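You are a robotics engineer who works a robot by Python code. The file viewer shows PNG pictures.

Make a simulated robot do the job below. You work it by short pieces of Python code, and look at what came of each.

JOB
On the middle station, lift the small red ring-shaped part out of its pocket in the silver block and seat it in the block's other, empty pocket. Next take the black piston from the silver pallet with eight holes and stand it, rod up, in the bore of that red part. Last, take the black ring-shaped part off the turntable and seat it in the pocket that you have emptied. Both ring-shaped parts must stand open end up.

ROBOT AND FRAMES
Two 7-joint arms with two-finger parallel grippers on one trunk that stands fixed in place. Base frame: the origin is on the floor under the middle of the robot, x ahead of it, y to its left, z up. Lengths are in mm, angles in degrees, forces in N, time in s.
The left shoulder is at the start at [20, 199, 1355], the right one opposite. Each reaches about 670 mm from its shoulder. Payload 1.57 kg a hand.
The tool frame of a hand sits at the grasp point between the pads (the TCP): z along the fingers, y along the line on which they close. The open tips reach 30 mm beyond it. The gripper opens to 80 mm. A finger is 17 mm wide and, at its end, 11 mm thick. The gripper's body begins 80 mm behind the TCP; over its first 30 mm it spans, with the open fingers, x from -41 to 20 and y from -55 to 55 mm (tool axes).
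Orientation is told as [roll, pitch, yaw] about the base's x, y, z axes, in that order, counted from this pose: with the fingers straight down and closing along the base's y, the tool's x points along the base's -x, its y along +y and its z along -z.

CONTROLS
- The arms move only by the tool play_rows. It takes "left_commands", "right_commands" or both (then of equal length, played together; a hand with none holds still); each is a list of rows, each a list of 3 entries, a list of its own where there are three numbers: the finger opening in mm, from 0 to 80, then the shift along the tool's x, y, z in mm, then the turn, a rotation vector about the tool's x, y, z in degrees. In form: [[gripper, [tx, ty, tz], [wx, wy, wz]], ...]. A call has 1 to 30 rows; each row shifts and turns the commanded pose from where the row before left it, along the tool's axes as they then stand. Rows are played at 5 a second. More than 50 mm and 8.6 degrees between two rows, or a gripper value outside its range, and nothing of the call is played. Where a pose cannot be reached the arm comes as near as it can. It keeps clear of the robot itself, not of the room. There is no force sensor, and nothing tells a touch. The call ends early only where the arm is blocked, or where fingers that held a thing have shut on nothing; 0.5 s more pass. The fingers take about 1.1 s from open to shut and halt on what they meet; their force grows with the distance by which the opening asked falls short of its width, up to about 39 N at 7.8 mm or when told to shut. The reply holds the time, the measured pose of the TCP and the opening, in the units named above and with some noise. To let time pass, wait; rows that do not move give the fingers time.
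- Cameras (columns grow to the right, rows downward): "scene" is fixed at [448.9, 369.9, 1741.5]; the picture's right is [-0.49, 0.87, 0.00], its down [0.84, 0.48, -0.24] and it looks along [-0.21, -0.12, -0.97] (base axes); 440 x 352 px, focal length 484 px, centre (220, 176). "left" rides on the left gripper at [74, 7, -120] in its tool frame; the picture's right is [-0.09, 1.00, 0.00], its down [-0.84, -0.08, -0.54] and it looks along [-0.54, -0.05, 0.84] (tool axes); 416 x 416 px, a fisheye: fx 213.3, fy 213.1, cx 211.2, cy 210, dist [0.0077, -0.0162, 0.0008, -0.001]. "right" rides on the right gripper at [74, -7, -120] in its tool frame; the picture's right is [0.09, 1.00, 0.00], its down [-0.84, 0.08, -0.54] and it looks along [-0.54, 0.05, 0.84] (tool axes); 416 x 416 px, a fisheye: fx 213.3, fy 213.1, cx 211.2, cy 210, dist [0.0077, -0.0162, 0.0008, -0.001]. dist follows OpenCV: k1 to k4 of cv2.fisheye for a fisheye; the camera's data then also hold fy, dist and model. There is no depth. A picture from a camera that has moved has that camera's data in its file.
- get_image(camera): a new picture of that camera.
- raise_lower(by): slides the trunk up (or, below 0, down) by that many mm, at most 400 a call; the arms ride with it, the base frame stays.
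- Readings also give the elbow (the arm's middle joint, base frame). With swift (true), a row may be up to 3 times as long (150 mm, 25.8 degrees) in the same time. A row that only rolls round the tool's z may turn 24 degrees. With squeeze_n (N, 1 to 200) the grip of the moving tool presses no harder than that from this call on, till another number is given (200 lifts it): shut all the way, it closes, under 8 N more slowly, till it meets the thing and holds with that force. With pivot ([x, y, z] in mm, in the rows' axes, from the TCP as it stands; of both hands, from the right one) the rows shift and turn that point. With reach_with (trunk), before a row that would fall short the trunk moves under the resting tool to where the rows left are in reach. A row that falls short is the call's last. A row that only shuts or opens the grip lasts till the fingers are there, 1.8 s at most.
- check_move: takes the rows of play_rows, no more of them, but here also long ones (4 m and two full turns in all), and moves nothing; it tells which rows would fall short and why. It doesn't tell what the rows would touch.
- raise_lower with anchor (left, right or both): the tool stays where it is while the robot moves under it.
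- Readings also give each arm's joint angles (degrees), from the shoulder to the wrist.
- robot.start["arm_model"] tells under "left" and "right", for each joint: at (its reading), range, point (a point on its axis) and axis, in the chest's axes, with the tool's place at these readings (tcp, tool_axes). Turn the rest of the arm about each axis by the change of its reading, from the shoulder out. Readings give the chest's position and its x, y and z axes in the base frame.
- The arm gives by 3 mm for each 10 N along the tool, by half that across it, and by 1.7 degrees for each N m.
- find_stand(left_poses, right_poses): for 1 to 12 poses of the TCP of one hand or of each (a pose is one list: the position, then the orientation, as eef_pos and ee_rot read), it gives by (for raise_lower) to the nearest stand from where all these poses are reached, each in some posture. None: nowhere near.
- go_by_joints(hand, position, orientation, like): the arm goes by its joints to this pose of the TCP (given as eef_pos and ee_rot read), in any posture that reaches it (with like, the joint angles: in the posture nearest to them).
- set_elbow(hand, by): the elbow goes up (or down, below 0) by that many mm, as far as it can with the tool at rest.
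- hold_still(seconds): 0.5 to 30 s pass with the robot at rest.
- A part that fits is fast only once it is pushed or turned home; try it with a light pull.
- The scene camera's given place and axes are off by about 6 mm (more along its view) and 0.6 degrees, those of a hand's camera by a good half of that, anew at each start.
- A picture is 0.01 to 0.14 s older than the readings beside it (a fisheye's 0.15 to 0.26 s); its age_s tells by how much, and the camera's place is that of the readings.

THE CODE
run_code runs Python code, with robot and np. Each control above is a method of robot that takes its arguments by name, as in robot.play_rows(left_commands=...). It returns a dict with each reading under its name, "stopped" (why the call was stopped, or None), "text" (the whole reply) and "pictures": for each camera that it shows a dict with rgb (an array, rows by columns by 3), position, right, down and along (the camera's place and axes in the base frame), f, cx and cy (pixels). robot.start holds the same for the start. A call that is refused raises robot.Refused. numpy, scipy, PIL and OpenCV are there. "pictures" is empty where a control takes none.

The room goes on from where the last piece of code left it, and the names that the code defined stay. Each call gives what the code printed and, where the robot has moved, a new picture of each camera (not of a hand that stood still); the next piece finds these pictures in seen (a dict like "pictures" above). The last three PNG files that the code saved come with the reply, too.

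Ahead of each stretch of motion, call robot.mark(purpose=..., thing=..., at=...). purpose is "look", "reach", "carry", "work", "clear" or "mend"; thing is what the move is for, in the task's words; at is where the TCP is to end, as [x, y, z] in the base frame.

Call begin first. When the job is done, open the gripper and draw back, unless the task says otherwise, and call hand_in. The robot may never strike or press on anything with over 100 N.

Request:
begin()

```text
The code runs in /workdir/runs/start0.
clock: 0.0
left_eef_pos: [291.0, 319.5, 1137.3]
left_ee_rot: [0.1, 0.0, 0.0]
left_finger_gap: 80.0
left_joint angles: [37.9, 69.1, -29.4, 113.7, 78.7, -105.8, 33.8]
left_elbow: [97.6, 416.1, 1291.4]
right_eef_pos: [295.3, 9.4, 1126.9]
right_ee_rot: [0.1, 0.0, -0.1]
right_finger_gap: 79.8
right_joint angles: [76.6, 7.9, -78.9, 96.6, 77.6, -100.5, 86.2]
right_elbow: [254.6, -206.9, 1304.4]
trunk travel left (down, up): [-730.0, 510.0]
chest position: [0.5, -0.8, 1355.0]
chest axes: [[1.0, 0.0, 0.0], [0.0, 1.0, 0.0], [0.0, 0.0, 1.0]]
at 0 s; pictures: scene, right, left
```

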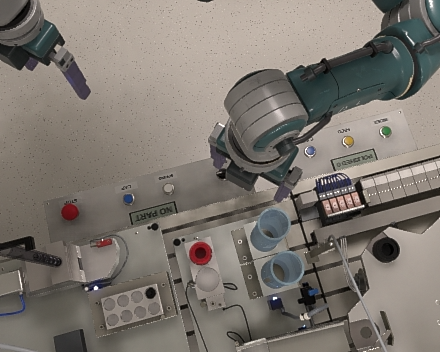

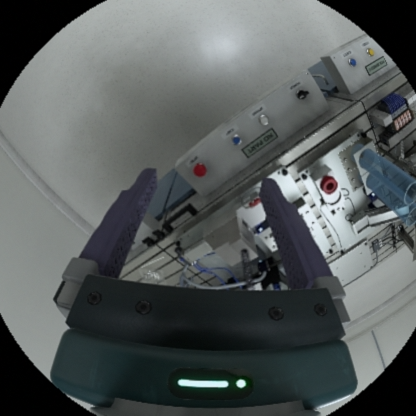

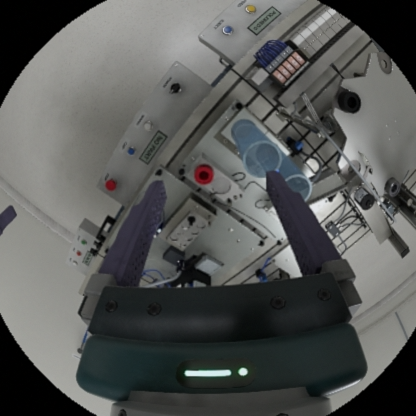

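```python
import cv2, json
from PIL import Image
S=robot.start
print(S.keys())
for k,p in S['pictures'].items():
    print(k,{a:(b if a!='rgb' else b.shape) for a,b in p.items()})
print(S['arm_model'])
def up(p,name,box=None,s=3):
    im=p['rgb'] if isinstance(p,dict) else p
    im=np.asarray(im).astype(np.uint8)
    if box: im=im[box[1]:box[3],box[0]:box[2]]
    im=cv2.resize(im,None,fx=s,fy=s,interpolation=cv2.INTER_CUBIC)
    Image.fromarray(im).save(name)
up(S['pictures']['scene'],'a.png',s=3)
up(S['pictures']['left'],'b.png',s=3)
up(S['pictures']['right'],'c.png',s=3)
```

```text
dict_keys(['stopped', 'text', 'clock', 'left_eef_pos', 'left_ee_rot', 'left_finger_gap', 'left_joint angles', 'left_elbow', 'right_eef_pos', 'right_ee_rot', 'right_finger_gap', 'right_joint angles', 'right_elbow', 'trunk travel left (down, up)', 'chest position', 'chest axes', 'pictures', 'arm_model'])
scene {'position': array([ 448.9,  369.9, 1741.5]), 'right': array([-0.4939,  0.8695,  0.    ]), 'down': array([ 0.8435,  0.4791, -0.243 ]), 'along': array([-0.2113, -0.12  , -0.97  ]), 'f': 483.6, 'cx': 220.0, 'cy': 176.0, 'age_s': 0.093, 'rgb': (352, 440, 3)}
right {'position': array([ 221.2,    2.6, 1249.1]), 'right': array([-0.0941,  0.9956, -0.0011]), 'down': array([0.8359, 0.0795, 0.543 ]), 'along': array([ 0.5407,  0.0501, -0.8397]), 'f': 213.3, 'cx': 211.2, 'cy': 210.0, 'fy': 213.1, 'dist': array([ 0.0077, -0.0162,  0.0008, -0.001 ]), 'model': 'fisheye', 'age_s': 0.245, 'rgb': (416, 416, 3)}
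left {'position': array([ 216.6,  325.8, 1256.7]), 'right': array([9.170e-02, 9.957e-01, 5.000e-04]), 'down': array([ 0.8361, -0.0773,  0.5431]), 'along': array([ 0.5408, -0.0493, -0.8397]), 'f': 213.3, 'cx': 211.2, 'cy': 210.0, 'fy': 213.1, 'dist': array([ 0.0077, -0.0162,  0.0008, -0.001 ]), 'model': 'fisheye', 'age_s': 0.213, 'rgb': (416, 416, 3)}
{'left': {'at': [37.87, 69.06, -29.4, 113.67, 78.66, -105.76, 33.81], 'range': [[-66.0, 170.0], [-23.0, 147.0], [-147.0, 147.0], [2.0, 144.0], [-164.0, 164.0], [-115.0, 115.0], [-172.0, 172.0]], 'point': [[20.0, 137.8, 0.0], [20.0, 198.9, 0.0], [35.7, 266.0, -20.2], [97.9, 417.7, -63.0], [169.8, 400.5, -48.7], [289.9, 320.0, -7.9], [289.9, 320.0, -62.9]], 'axis': [[0.0, -1.0, 0.0], [0.7894, 0.0, 0.6139], [-0.2194, -0.9339, 0.2821], [0.112, -0.3114, -0.9437], [-0.7995, 0.5357, -0.2717], [-0.5566, -0.8308, -0.0003], [-0.0002, -0.0002, 1.0]], 'slides': [False, False, False, False, False, False, False], 'tcp': [289.9, 320.1, -217.9], 'tool_axes': [[-1.0, 0.0001, -0.0002], [0.0001, 1.0, 0.0002], [0.0002, 0.0002, -1.0]]}, 'right': {'at': [76.58, 7.91, -78.91, 96.63, 77.6, -100.46, 86.24], 'range': [[-66.0, 170.0], [-23.0, 147.0], [-147.0, 147.0], [2.0, 144.0], [-164.0, 164.0], [-115.0, 115.0], [-172.0, 172.0]], 'point': [[20.0, -137.8, 0.0], [20.0, -198.9, 0.0], [89.1, -208.8, -16.5], [255.1, -206.4, -50.9], [285.2, -137.7, -43.6], [294.7, 9.6, -16.4], [294.8, 9.6, -71.4]], 'axis': [[0.0, -1.0, 0.0], [-0.2321, 0.0, -0.9727], [0.9634, -0.1377, -0.2299], [0.202, -0.1905, 0.9607], [0.0636, 0.9814, 0.1813], [0.9979, -0.0648, 0.0008], [0.0008, -0.0003, -1.0]], 'slides': [False, False, False, False, False, False, False], 'tcp': [294.9, 9.6, -226.4], 'tool_axes': [[-1.0, -0.0008, -0.0008], [-0.0008, 1.0, -0.0003], [0.0008, -0.0003, -1.0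]]}}
at 0 s; pictures: a.png, b.png, c.png
```

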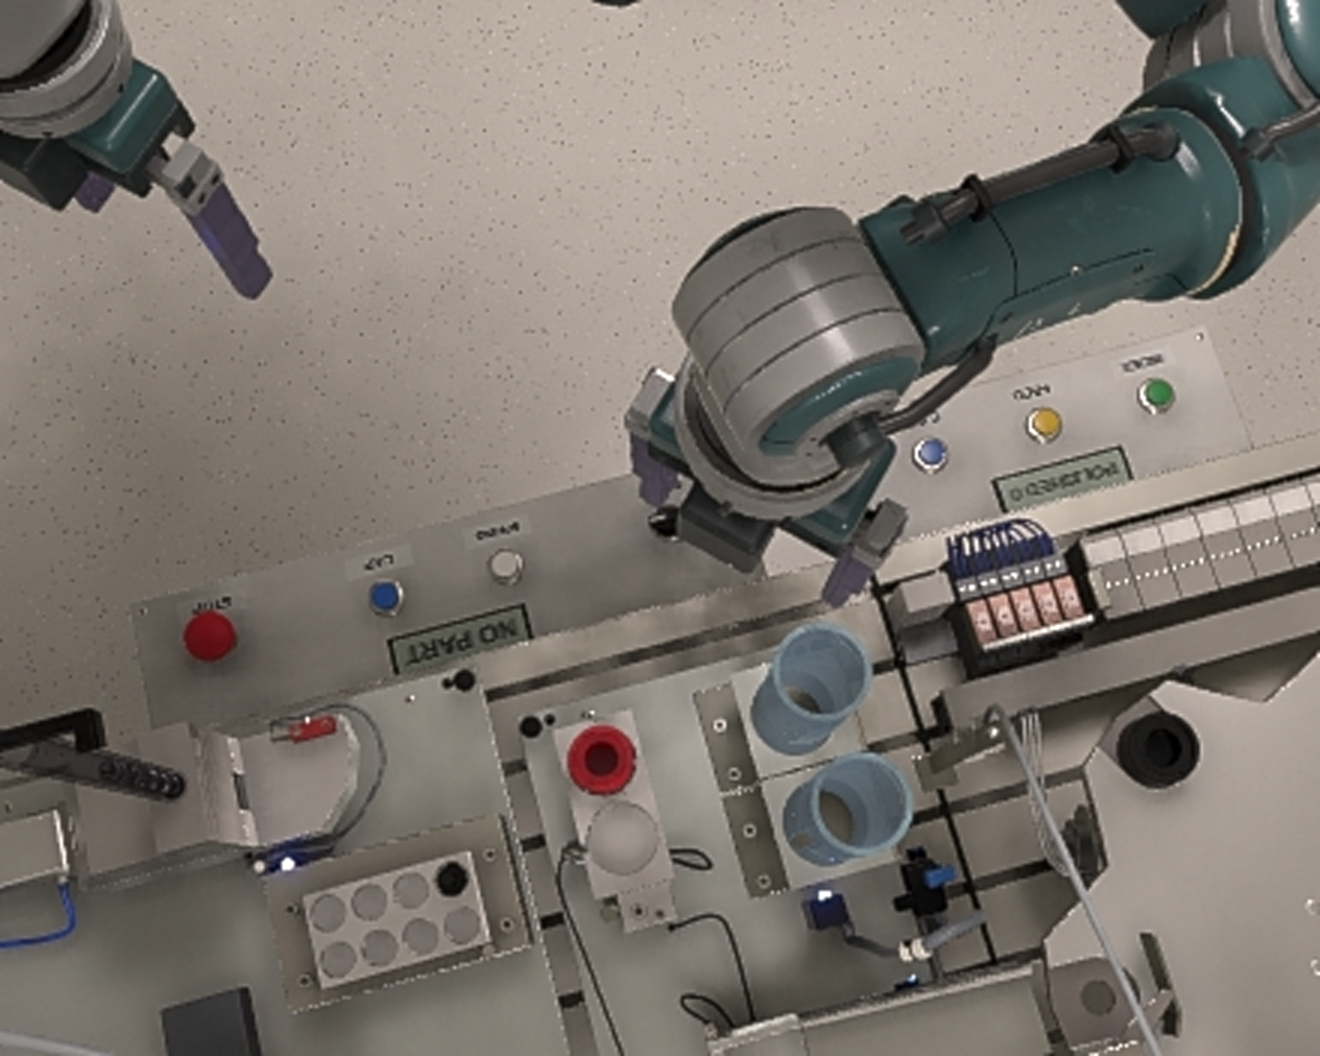

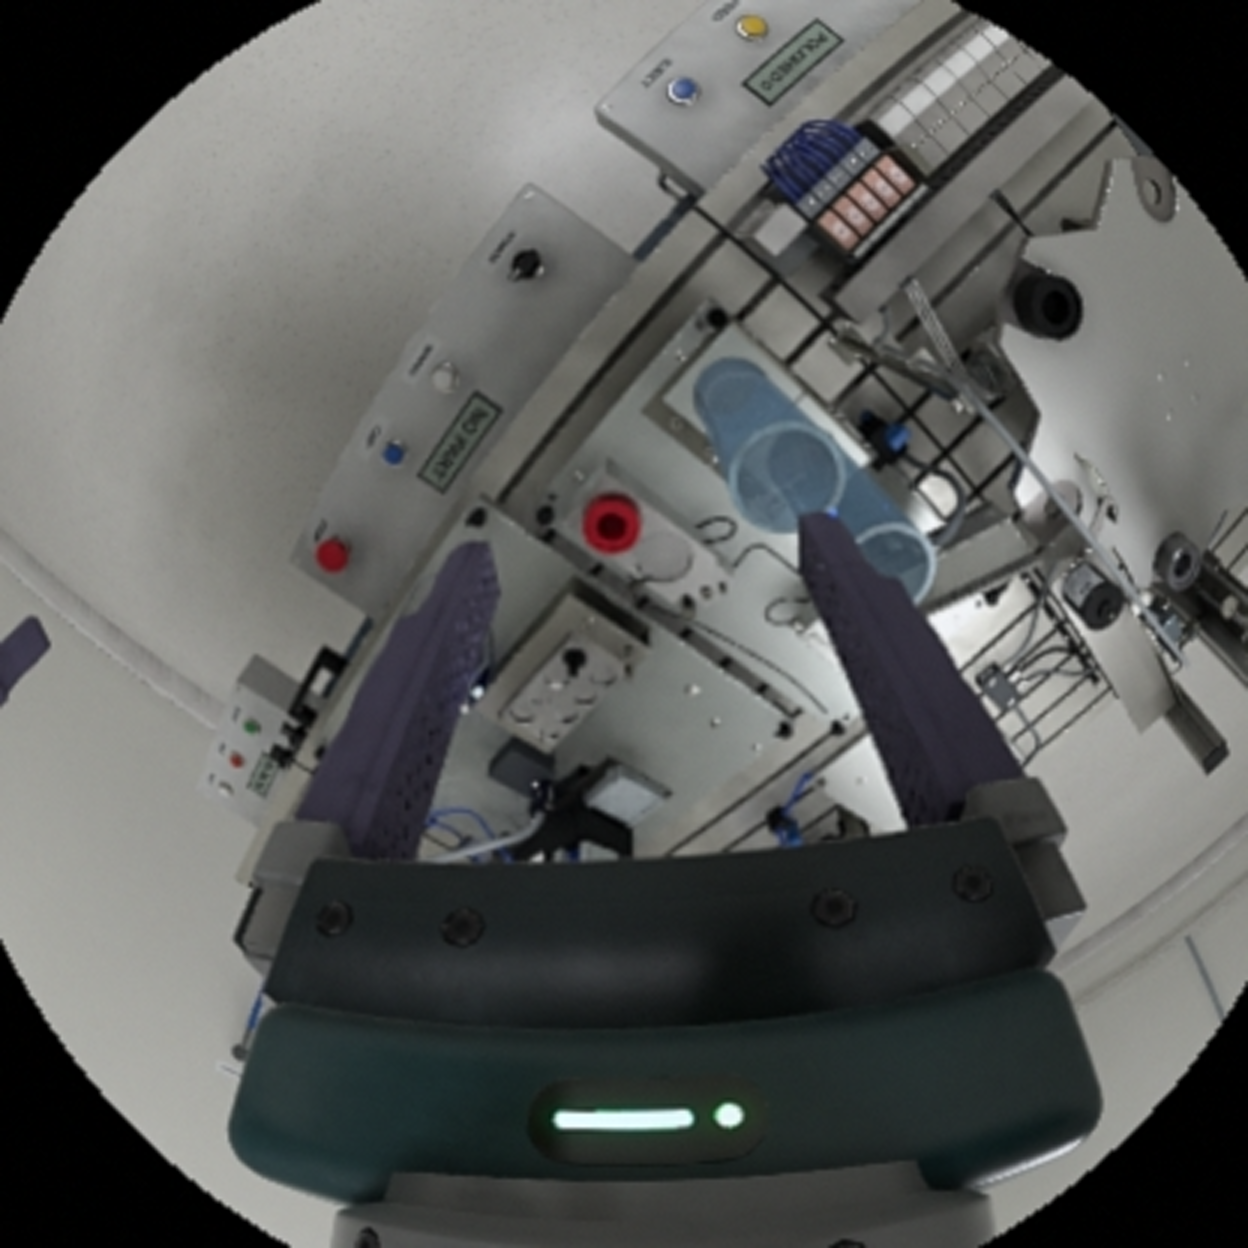

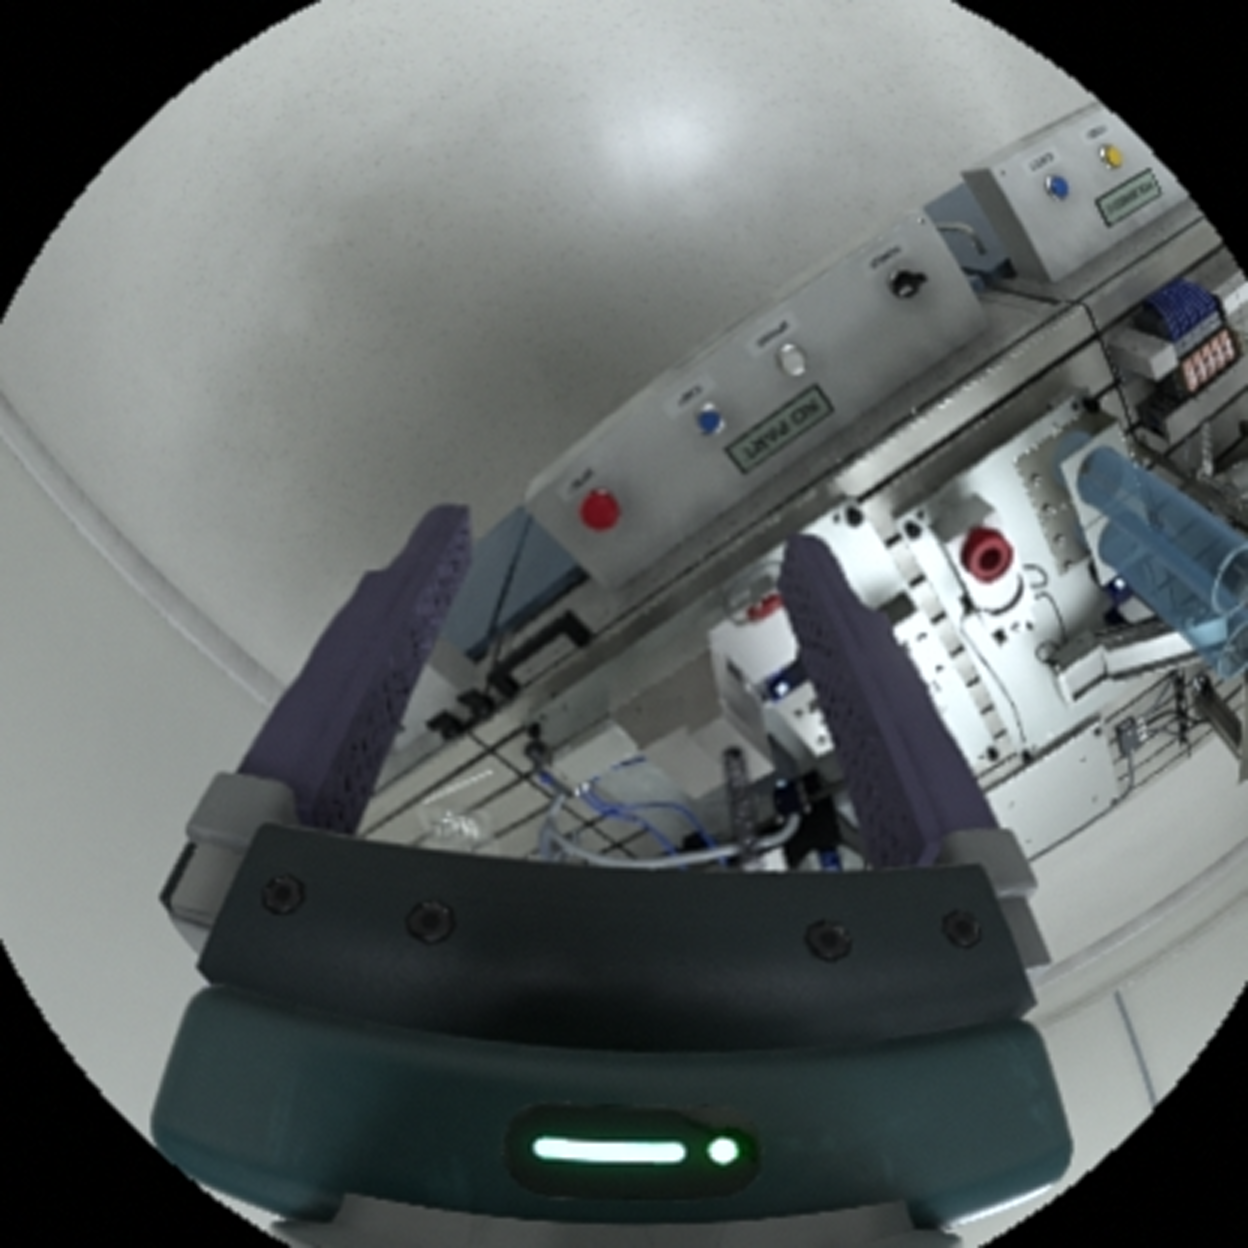

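```python
from scipy.spatial.transform import Rotation as Rot
from scipy.optimize import least_squares
def grab(cam,n=6):
    ps=[robot.get_image(camera=cam) for i in range(n)]
    p=dict(ps[-1]['pictures'][cam])
    p['rgb']=np.mean([np.asarray(q['pictures'][cam]['rgb']).astype(float) for q in ps],0)
    for k in ['position','right','down','along']:
        p[k]=np.mean([q['pictures'][cam][k] for q in ps],0)
    p['reply']={k:v for k,v in ps[-1].items() if k!='pictures'}
    p['poss']=np.array([q['pictures'][cam]['position'] for q in ps])
    return p
def ray(p,u,v):
    x=(u-p['cx'])/p['f']; y=(v-p['cy'])/p.get('fy',p['f'])
    if p.get('model')=='fisheye':
        td=np.hypot(x,y); k=p['dist']; t=td
        for i in range(30):
            t=td/(1+k[0]*t**2+k[1]*t**4+k[2]*t**6+k[3]*t**8)
        d=np.array([np.sin(t)*x/td,np.sin(t)*y/td,np.cos(t)])
    else: d=np.array([x,y,1.]); d/=np.linalg.norm(d)
    d=d[0]*p['right']+d[1]*p['down']+d[2]*p['along']
    return np.array(p['position'],float),d/np.linalg.norm(d)
def proj(p,X):
    X=np.atleast_2d(X)-p['position']
    x=X@p['right']; y=X@p['down']; z=X@p['along']
    if p.get('model')=='fisheye':
        r=np.hypot(x,y); t=np.arctan2(r,z); k=p['dist']
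        td=t*(1+k[0]*t**2+k[1]*t**4+k[2]*t**6+k[3]*t**8)
        return np.c_[p['cx']+p['f']*td*x/r,p['cy']+p['fy']*td*y/r]
    return np.c_[p['cx']+p['f']*x/z,p['cy']+p['f']*y/z]
def tri(obs):
    A=np.zeros((3,3));b=np.zeros(3);rs=[]
    for p,u,v in obs:
        o,d=ray(p,u,v);M=np.eye(3)-np.outer(d,d);A+=M;b+=M@o;rs.append((o,M))
    X=np.linalg.solve(A,b)
    return X.round(1),[round(np.linalg.norm(M@(X-o)),1) for o,M in rs]
def atz(p,u,v,z):
    o,d=ray(p,u,v); return o+d*(z-o[2])/d[2]
def up(p,name,box=None,s=3,gamma=1.0,ret=False):
    im=p['rgb'] if isinstance(p,dict) else p
    im=np.asarray(im).astype(np.float32)
    if box: im=im[box[1]:box[3],box[0]:box[2]]
    im=cv2.resize(im,None,fx=s,fy=s,interpolation=cv2.INTER_CUBIC)
    im=(255*(np.clip(im,0,255)/255)**gamma).astype(np.uint8)
    if ret: return im
    Image.fromarray(im).save(name)
sc0=grab('scene');l0=grab('left');r0=grab('right')
print(l0['reply']); print(l0['poss'])
up(sc0,'a.png',(90,200,320,340),6)
up(l0,'b.png',(150,100,330,270),7)
up(r0,'c.png',(280,130,416,260),8)
```

```text
{'stopped': None, 'text': 'taken', 'taken': ''}
[[ 216.6  325.8 1256.7]
 [ 216.6  325.8 1256.7]
 [ 216.6  325.8 1256.7]
 [ 216.6  325.8 1256.7]
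 [ 216.6  325.8 1256.7]
 [ 216.6  325.8 1256.7]]
at 0 s; pictures: a.png, b.png, c.png
```

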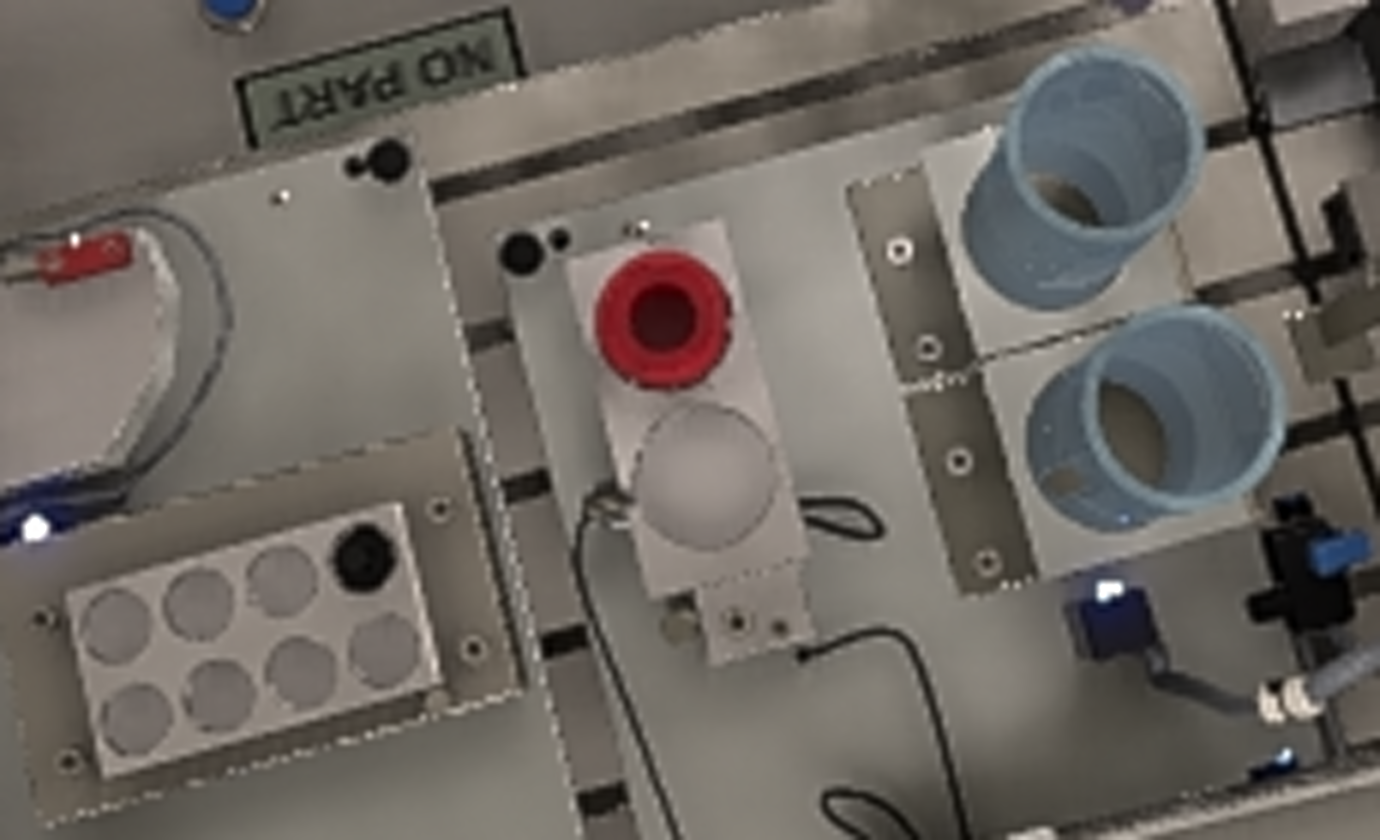

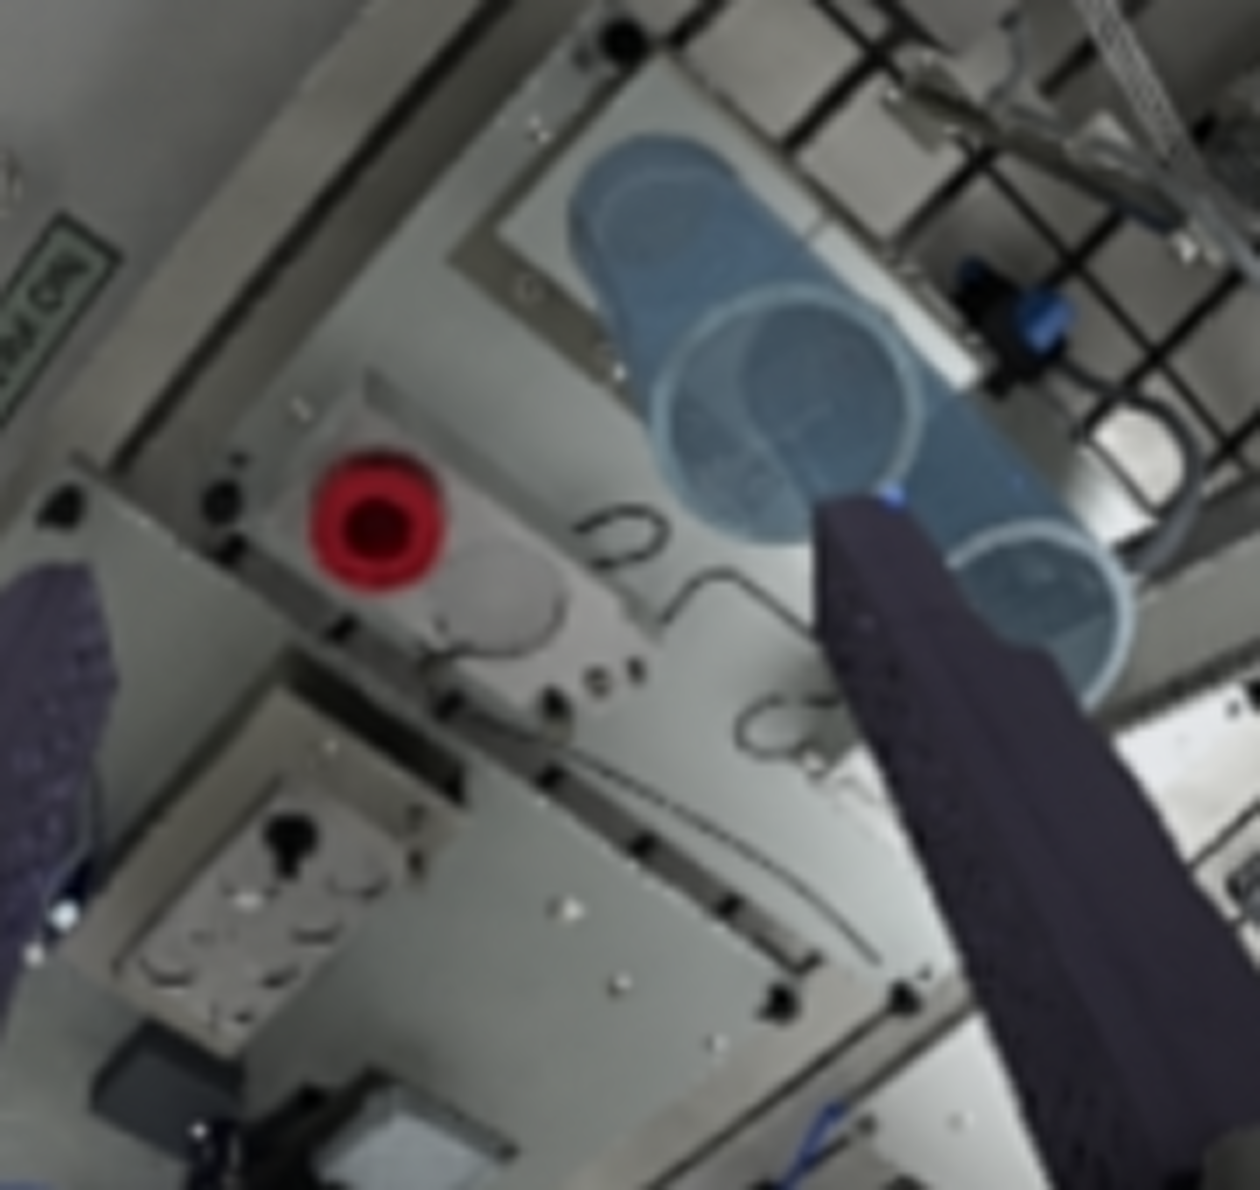

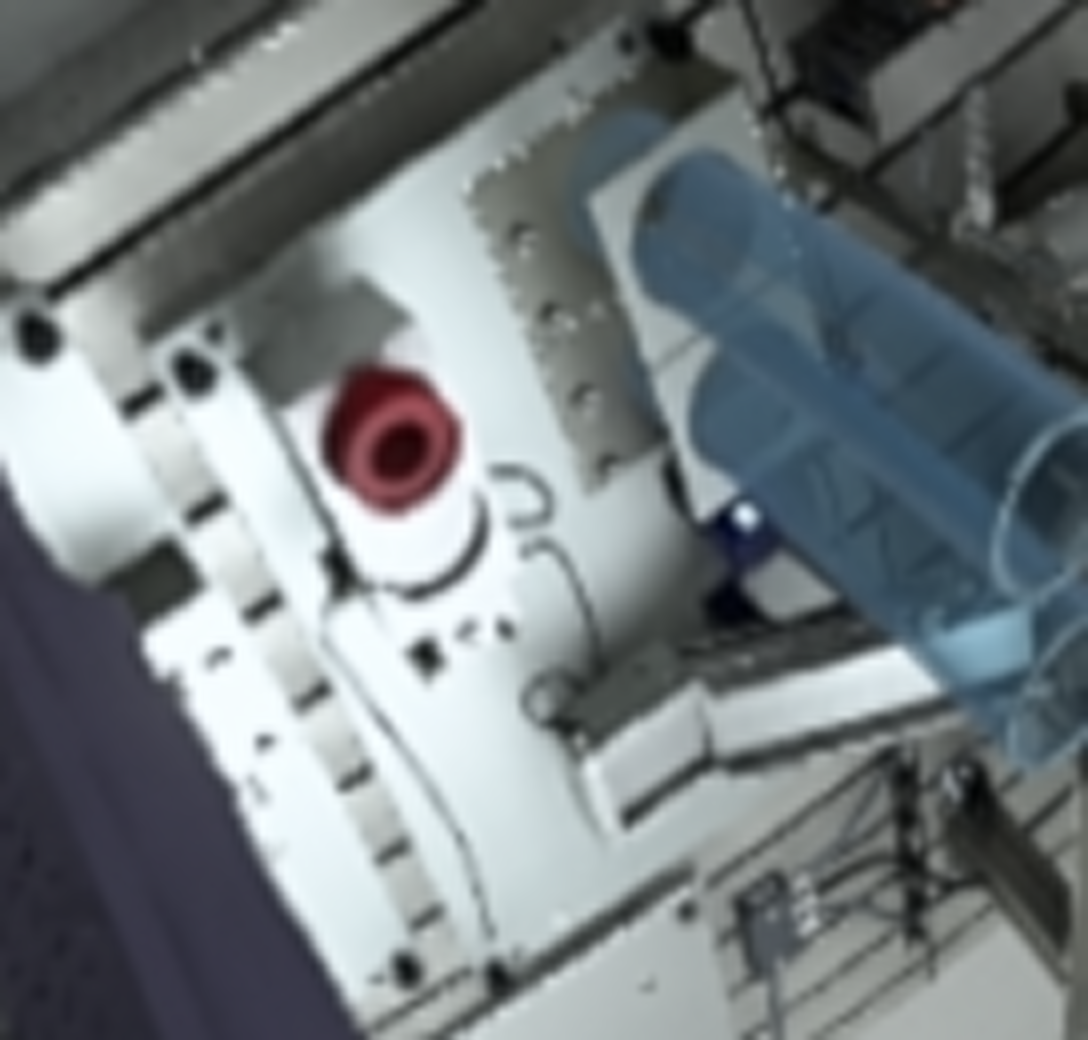

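```python
A=lambda x,y:(sc0,90+x/6,200+y/6)
B=lambda x,y:(l0,150+x/7,100+y/7)
C=lambda x,y:(r0,280+x/8,130+y/8)
a3=lambda x,y:(sc0,x/3,y/3)
b3=lambda x,y:(l0,x/3,y/3)
c3=lambda x,y:(r0,x/3,y/3)
pts={
'red top':[A(662,318),B(377,529),C(397,453)],
'pocket2':[A(707,476),B(495,596),C(422,538)],
'knob1':[A(521,254),B(222,503),C(194,372)],
'knob2':[A(388,160),B(62,508),C(37,338)],
'tube1 top':[A(1105,142),B(787,415)],
'tube2 top':[A(1183,408),B(1030,622)],
'piston base':[A(363,558),B(291,833)],
'piston tip':[A(361,559),B(290,868)],
'black':[a3(1163,749),b3(1057,308)],
'stop':[a3(209,636),b3(332,555),c3(600,511)],
'cap':[a3(384,596),b3(394,453),c3(709,420)],
'eject':[a3(931,452),b3(684,89),c3(1059,186)],
'yellow':[a3(1044,422),b3(752,25),c3(1114,155)],
'led':[A(1108,590),B(890,495),C(746,517)],
'led2':[A(35,527),B(65,914),c3(781,689)],
'screw':[A(737,622),B(598,682),C(469,634)],
'blockcorner':[A(722,220),B(366,402),C(412,322)],
'bluevalve':[A(1340,550),B(1045,318)],
'springtube':[a3(172,785),c3(733,755)],
}
for k,v in pts.items(): print(k,*tri(v))
up(sc0,'a.png',(290,200,440,352),8,0.8)
up(l0,'b.png',(270,30,416,230),6,0.7)
up(sc0,'c.png',(0,200,150,352),8,0.8)
```

```text
red top [395.2 297.5 841.7] [np.float64(3.5), np.float64(3.6), np.float64(3.9)]
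pocket2 [429.8 332.  824.1] [np.float64(3.4), np.float64(4.2), np.float64(3.4)]
knob1 [397.3 244.3 800.1] [np.float64(3.7), np.float64(4.1), np.float64(5.2)]
knob2 [392.8 190.4 800.6] [np.float64(3.8), np.float64(4.2), np.float64(4.4)]
tube1 top [311.8 386.4 995.1] [np.float64(2.1), np.float64(2.1)]
tube2 top [360.9 437.9 994.1] [np.float64(0.5), np.float64(0.5)]
piston base [504.4 254.9 842.6] [np.float64(2.3), np.float64(2.3)]
piston tip [503.6 256.7 863.9] [np.float64(2.7), np.float64(2.7)]
black [236.2 582.5 902.8] [np.float64(1.2), np.float64(1.2)]
stop [452.5  -7.9 697.2] [np.float64(3.3), np.float64(3.9), np.float64(3.6)]
cap [361.4  82.5 677.9] [np.float64(3.9), np.float64(4.0), np.float64(4.9)]
eject [ 57.6 386.2 685. ] [np.float64(7.6), np.float64(4.1), np.float64(8.7)]
yellow [ -6.7 449.7 689.4] [np.float64(9.5), np.float64(4.3), np.float64(9.9)]
led [397.9 456.3 839. ] [np.float64(4.0), np.float64(3.3), np.float64(5.0)]
led2 [546.8 160.1 822.4] [np.float64(1.9), np.float64(2.6), np.float64(2.1)]
screw [462.  363.2 828.3] [np.float64(3.5), np.float64(3.6), np.float64(4.9)]
blockcorner [358.8 297.4 827.5] [np.float64(3.3), np.float64(3.5), np.float64(4.0)]
bluevalve [353.1 518.3 798.6] [np.float64(0.6), np.float64(0.6)]
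springtube [533.7 103.8 919. ] [np.float64(0.2), np.float64(0.2)]
at 0 s; pictures: a.png, b.png, c.png
```

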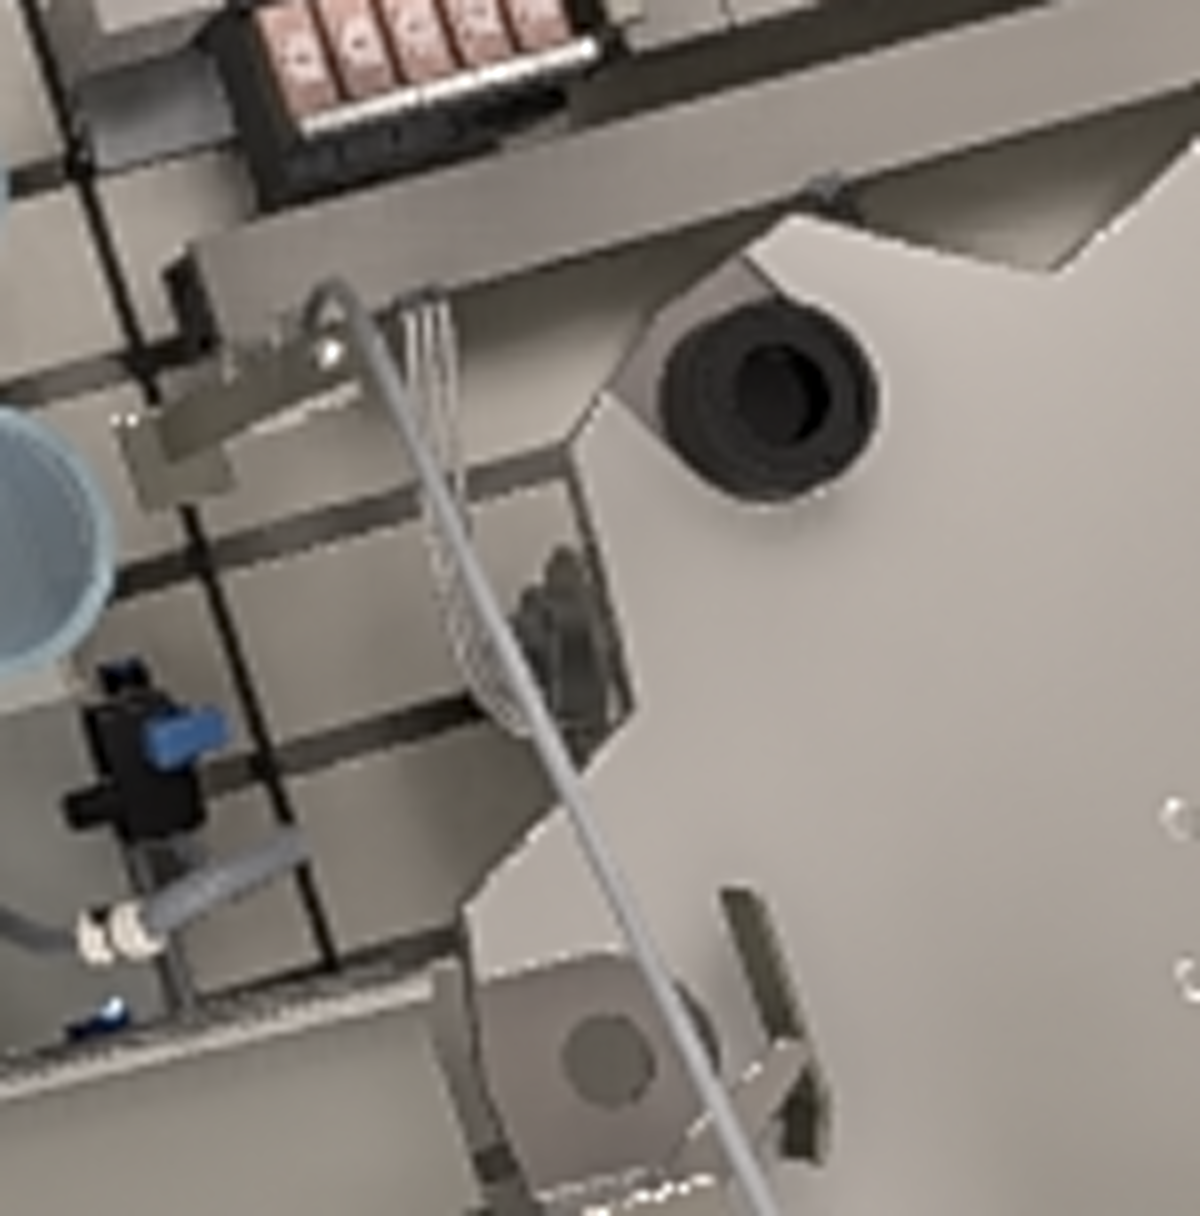

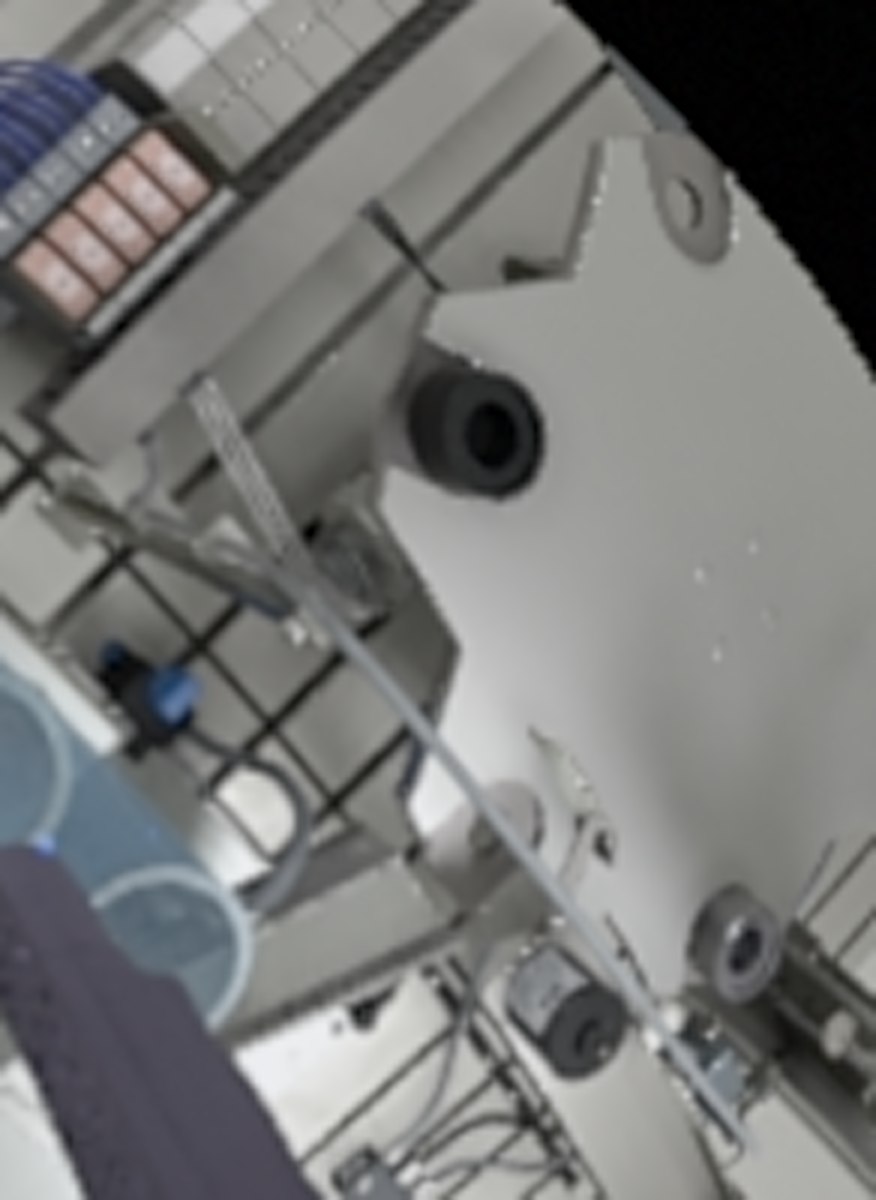

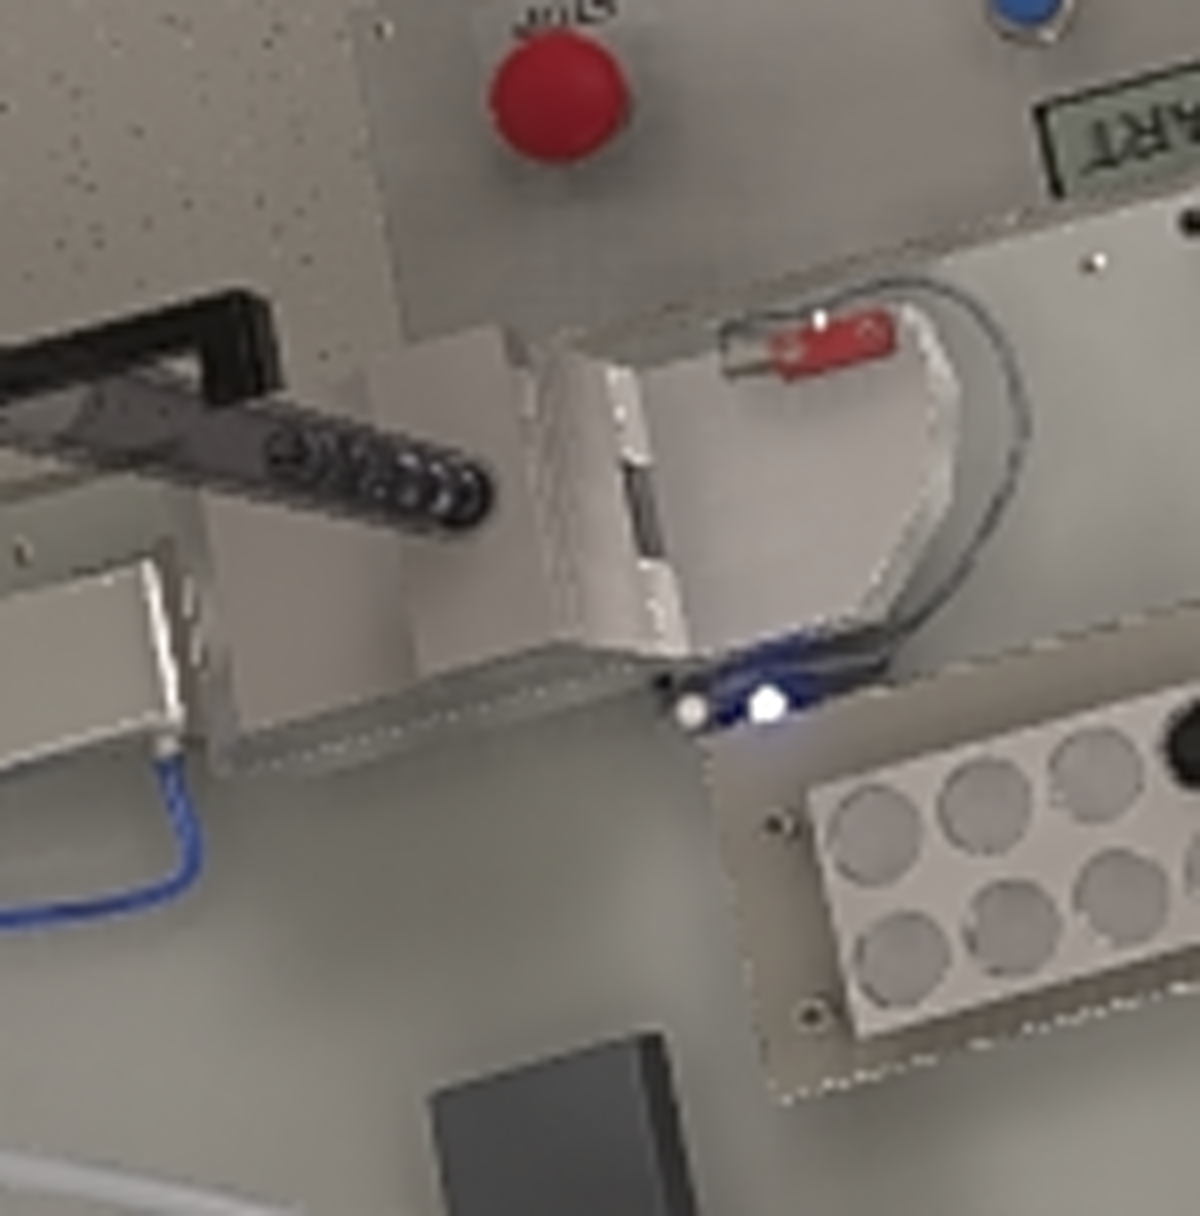

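```python
R0=np.diag([-1.,1,-1])
def RM(rpy): return Rot.from_euler('xyz',rpy,degrees=True).as_matrix()@R0
def RPY(R): return Rot.from_matrix(R@R0).as_euler('xyz',degrees=True)
cmd={'p':np.array([290.5,319.5,1137.1]),'R':RM([0,0,0]),'g':80.}
def rows_from(poses,start=None):
    st=start or cmd
    p,R=st['p'].copy(),st['R'].copy();rows=[]
    for (q,Q,g) in poses:
        t=R.T@(q-p);w=Rot.from_matrix(R.T@Q).as_rotvec(degrees=True)
        rows.append([float(g),[float(x) for x in t],[float(x) for x in w]]);p,R=q,Q
    return rows
def line(p1,rpy,g=None,n=None,step=30,ease=True,start=None):
    st=start or cmd
    p0,Q0,g0=st['p'],st['R'],st['g'];p1=np.array(p1,float);Q1=RM(rpy) if rpy is not None else Q0
    g=g0 if g is None else g
    w=Rot.from_matrix(Q0.T@Q1).as_rotvec()
    if n is None: n=int(max(2,np.ceil(np.linalg.norm(p1-p0)/step),np.ceil(np.degrees(np.linalg.norm(w))/5.2)))
    out=[]
    for i in range(1,n+1):
        s=i/n
        if ease: s=0.5-0.5*np.cos(np.pi*s)
        out.append((p0+(p1-p0)*s,Q0@Rot.from_rotvec(w*s).as_matrix(),g))
    return out
log=[]
def show(r):
    print({k:r.get(k) for k in ['stopped','clock','left_eef_pos','left_ee_rot','left_finger_gap','left_joint angles','left_elbow','chest position']})
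def play(poses,**kw):
    r=robot.play_rows(left_commands=rows_from(poses),**kw)
    cmd['p'],cmd['R'],cmd['g']=poses[-1][0].copy(),poses[-1][1].copy(),poses[-1][2]
    log.append((dict(cmd),r));show(r);print('cmd',cmd['p'].round(2),RPY(cmd['R']).round(2),cmd['g'])
    if r['stopped']: print(r['text'])
    return r
print('post',tri([(sc0,331.2,243.8),(l0,319.2,135.3)]))
for P in [[[395,297,862,0,0,45],[430,332,862,0,0,45]],[[504,255,885,0,0,45]],[[504,255,885,0,-15,45]],[[504,255,885,0,-20,45]],[[504,255,885,0,-15,30]],[[236,582,920,0,0,45]],
  [[395,297,862,0,0,45],[430,332,862,0,0,45],[504,255,885,0,-18,40],[430,332,880,0,-18,40],[236,582,920,0,0,45],[236,582,1000,0,0,45],[312,440,1080,0,0,45]]]:
    r=robot.find_stand(left_poses=P);print(P,r['text'])
print(robot.check_move(left_commands=rows_from(line([395,297,1150],[0,0,45],60)))['text'])
```

```text
post (array([288.5, 483.9, 959.6]), [np.float64(0.7), np.float64(0.7)])
[[395, 297, 862, 0, 0, 45], [430, 332, 862, 0, 0, 45]] by: -300.0
[[504, 255, 885, 0, 0, 45]] by: None
[[504, 255, 885, 0, -15, 45]] by: None
[[504, 255, 885, 0, -20, 45]] by: -300.0
[[504, 255, 885, 0, -15, 30]] by: -300.0
[[236, 582, 920, 0, 0, 45]] by: None
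[[395, 297, 862, 0, 0, 45], [430, 332, 862, 0, 0, 45], [504, 255, 885, 0, -18, 40], [430, 332, 880, 0, -18, 40], [236, 582, 920, 0, 0, 45], [236, 582, 1000, 0, 0, 45], [312, 440, 1080, 0, 0, 45]] by: None
every row is in reach
at 0 s; pictures: scene
```

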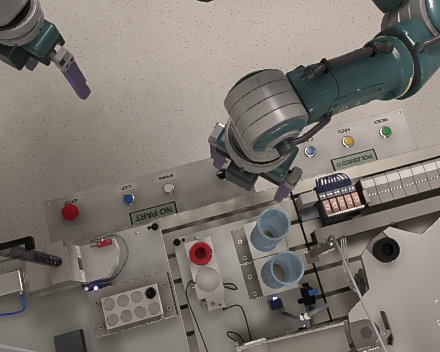

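```python
AM=S['arm_model']['left']
def FK(q):
    R=np.eye(3);t=np.zeros(3);P=[]
    for i in range(7):
        a=np.array(AM['axis'][i]);a=a/np.linalg.norm(a);p=np.array(AM['point'][i])
        P.append(R@p+t)
        Ri=Rot.from_rotvec(a*np.radians(q[i]-AM['at'][i])).as_matrix()
        t=R@(p-Ri@p)+t;R=R@Ri
    return R@np.array(AM['tcp'])+t,R@np.array(AM['tool_axes']).T,np.array(P)
for e in [2,10,20,30,40,50,60,70,80]:
    q=list(AM['at']);q[3]=e;_,_,P=FK(q);print(e,np.linalg.norm(P[5]-P[1]).round(1))
for name,p in [('red',[395,297,862]),('p2',[430,332,862]),('pist',[504,255,885]),('black',[236,582,920])]:
    for yaw in [30,45,60]:
        print(name,yaw,[(pi,robot.find_stand(left_poses=[p+[0,pi,yaw]])['by']) for pi in [0,-5,-10,-15,-20,-25]])
```

```text
2 460.9
10 462.8
20 462.2
30 457.9
40 450.3
50 439.1
60 424.7
70 407.0
80 386.3
red 30 [(0, -300.0), (-5, -300.0), (-10, -200.0), (-15, -200.0), (-20, -100.0), (-25, -100.0)]
red 45 [(0, -300.0), (-5, -300.0), (-10, -200.0), (-15, -200.0), (-20, -200.0), (-25, -100.0)]
red 60 [(0, -300.0), (-5, -300.0), (-10, -200.0), (-15, -200.0), (-20, -200.0), (-25, -200.0)]
p2 30 [(0, -300.0), (-5, -300.0), (-10, -300.0), (-15, -300.0), (-20, -200.0), (-25, -200.0)]
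p2 45 [(0, -300.0), (-5, -300.0), (-10, -300.0), (-15, -300.0), (-20, -300.0), (-25, -200.0)]
p2 60 [(0, -300.0), (-5, -300.0), (-10, -300.0), (-15, -300.0), (-20, -300.0), (-25, -300.0)]
pist 30 [(0, None), (-5, None), (-10, None), (-15, -300.0), (-20, -300.0), (-25, -300.0)]
pist 45 [(0, None), (-5, None), (-10, None), (-15, None), (-20, -300.0), (-25, -300.0)]
pist 60 [(0, None), (-5, None), (-10, None), (-15, None), (-20, None), (-25, None)]
black 30 [(0, None), (-5, -200.0), (-10, -200.0), (-15, -200.0), (-20, -200.0), (-25, -200.0)]
black 45 [(0, None), (-5, -200.0), (-10, -200.0), (-15, -200.0), (-20, -200.0), (-25, -200.0)]
black 60 [(0, None), (-5, -200.0), (-10, -200.0), (-15, -200.0), (-20, -200.0), (-25, -200.0)]
at 0 s; pictures: scene
```

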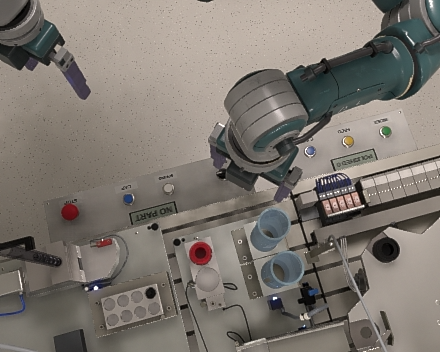

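```python
ORI=[0,-20,40]
ps=line([380,284,1150],ORI,62,n=9)
print(robot.check_move(left_commands=rows_from(ps))['text'])
robot.mark(purpose='reach',thing='small red ring-shaped part',at=[380,284,1150])
r=play(ps)
l1=grab('left');sc1=grab('scene')
print(l1['position'],l1['right'],l1['down'],l1['along'])
up(l1,'b.png',s=3)
```

```text
every row is in reach
{'stopped': None, 'clock': 2.2, 'left_eef_pos': [379.9, 284.8, 1149.6], 'left_ee_rot': [0.1, -20.2, 39.7], 'left_finger_gap': 62.0, 'left_joint angles': [59.2, 53.8, -51.7, 109.9, 56.1, -105.7, 82.0], 'left_elbow': [164.6, 382.6, 1285.0], 'chest position': [0.3, 0.0, 1353.5]}
cmd [ 380.  284. 1150.] [  0. -20.  40.] 62
[ 291.5  219.3 1237.2] [-0.5721  0.8196  0.0322] [0.5096 0.3244 0.7969] [ 0.6426  0.4723 -0.6032]
at 2 s; pictures: scene, left, b.png
```

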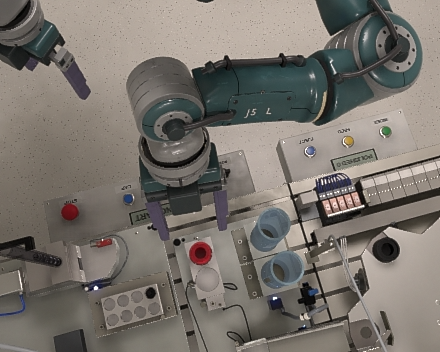

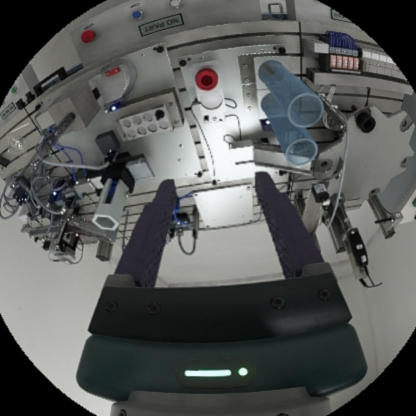

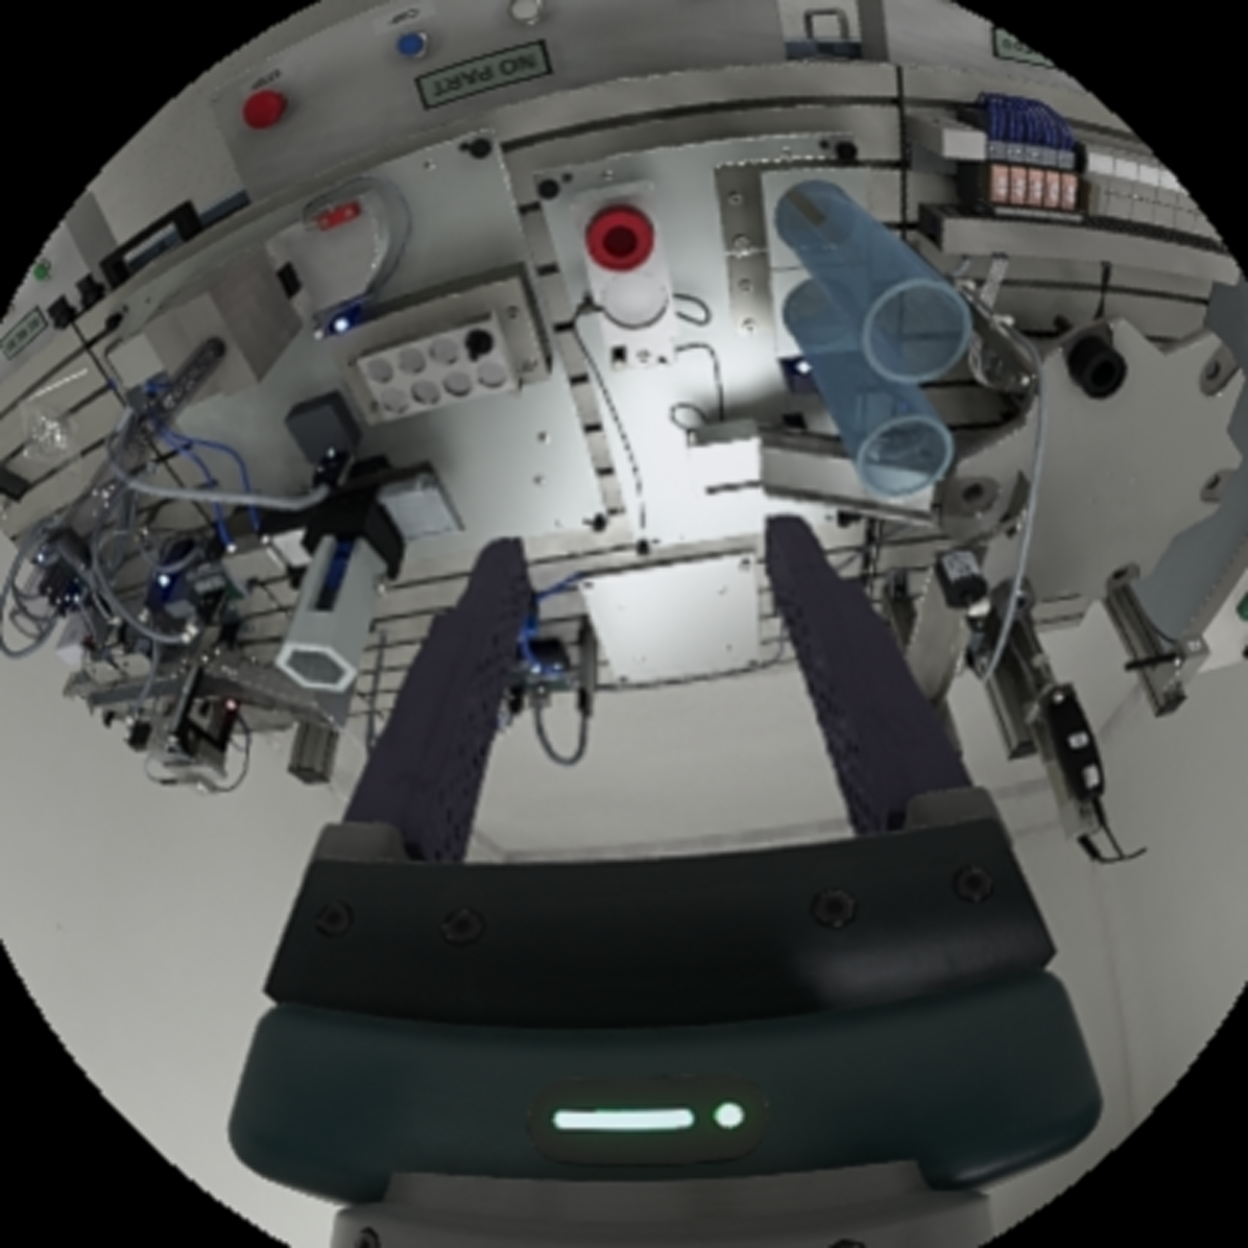

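```python
robot.mark(purpose='reach',thing='small red ring-shaped part',at=[380,284,940])
r=robot.raise_lower(by=-210);show(r);print(r['text'])
cmd['p'][2]-=210
l2=grab('left');sc2=grab('scene');r2=grab('right')
print(l2['position'],l2['right'],l2['down'],l2['along'])
up(l2,'a.png',s=3)
up(l2,'b.png',(110,90,270,220),8,0.8)
up(r2,'c.png',s=3)
```

```text
{'stopped': None, 'clock': 5.5, 'left_eef_pos': [380.4, 284.1, 941.0], 'left_ee_rot': [0.1, -20.3, 39.7], 'left_finger_gap': 62.0, 'left_joint angles': [58.6, 53.6, -51.3, 110.0, 55.7, -105.7, 81.9], 'left_elbow': [161.6, 378.0, 1078.7], 'chest position': [0.1, 0.4, 1145.4]}
clock: 5.5
left_eef_pos: [380.4, 284.1, 941.0]
left_ee_rot: [0.1, -20.3, 39.7]
left_finger_gap: 62.0
left_joint angles: [58.6, 53.6, -51.3, 110.0, 55.7, -105.7, 81.9]
left_elbow: [161.6, 378.0, 1078.7]
right_eef_pos: [295.3, 10.1, 919.8]
right_ee_rot: [0.1, -0.1, -0.1]
right_finger_gap: 79.8
right_joint angles: [76.3, 7.9, -78.8, 96.6, 77.3, -100.6, 86.2]
right_elbow: [256.1, -206.2, 1093.3]
trunk travel left (down, up): [-520.0, 720.0]
chest position: [0.1, 0.4, 1145.4]
chest axes: [[1.0, 0.0, 0.0001], [0.0, 1.0, 0.0], [-0.0001, 0.0, 1.0]]
[ 291.4  218.5 1029.2] [-0.571   0.8203  0.0344] [0.5107 0.3221 0.7971] [ 0.6427  0.4728 -0.6028]
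at 6 s; pictures: scene, right, left, a.png, b.png, c.png
```

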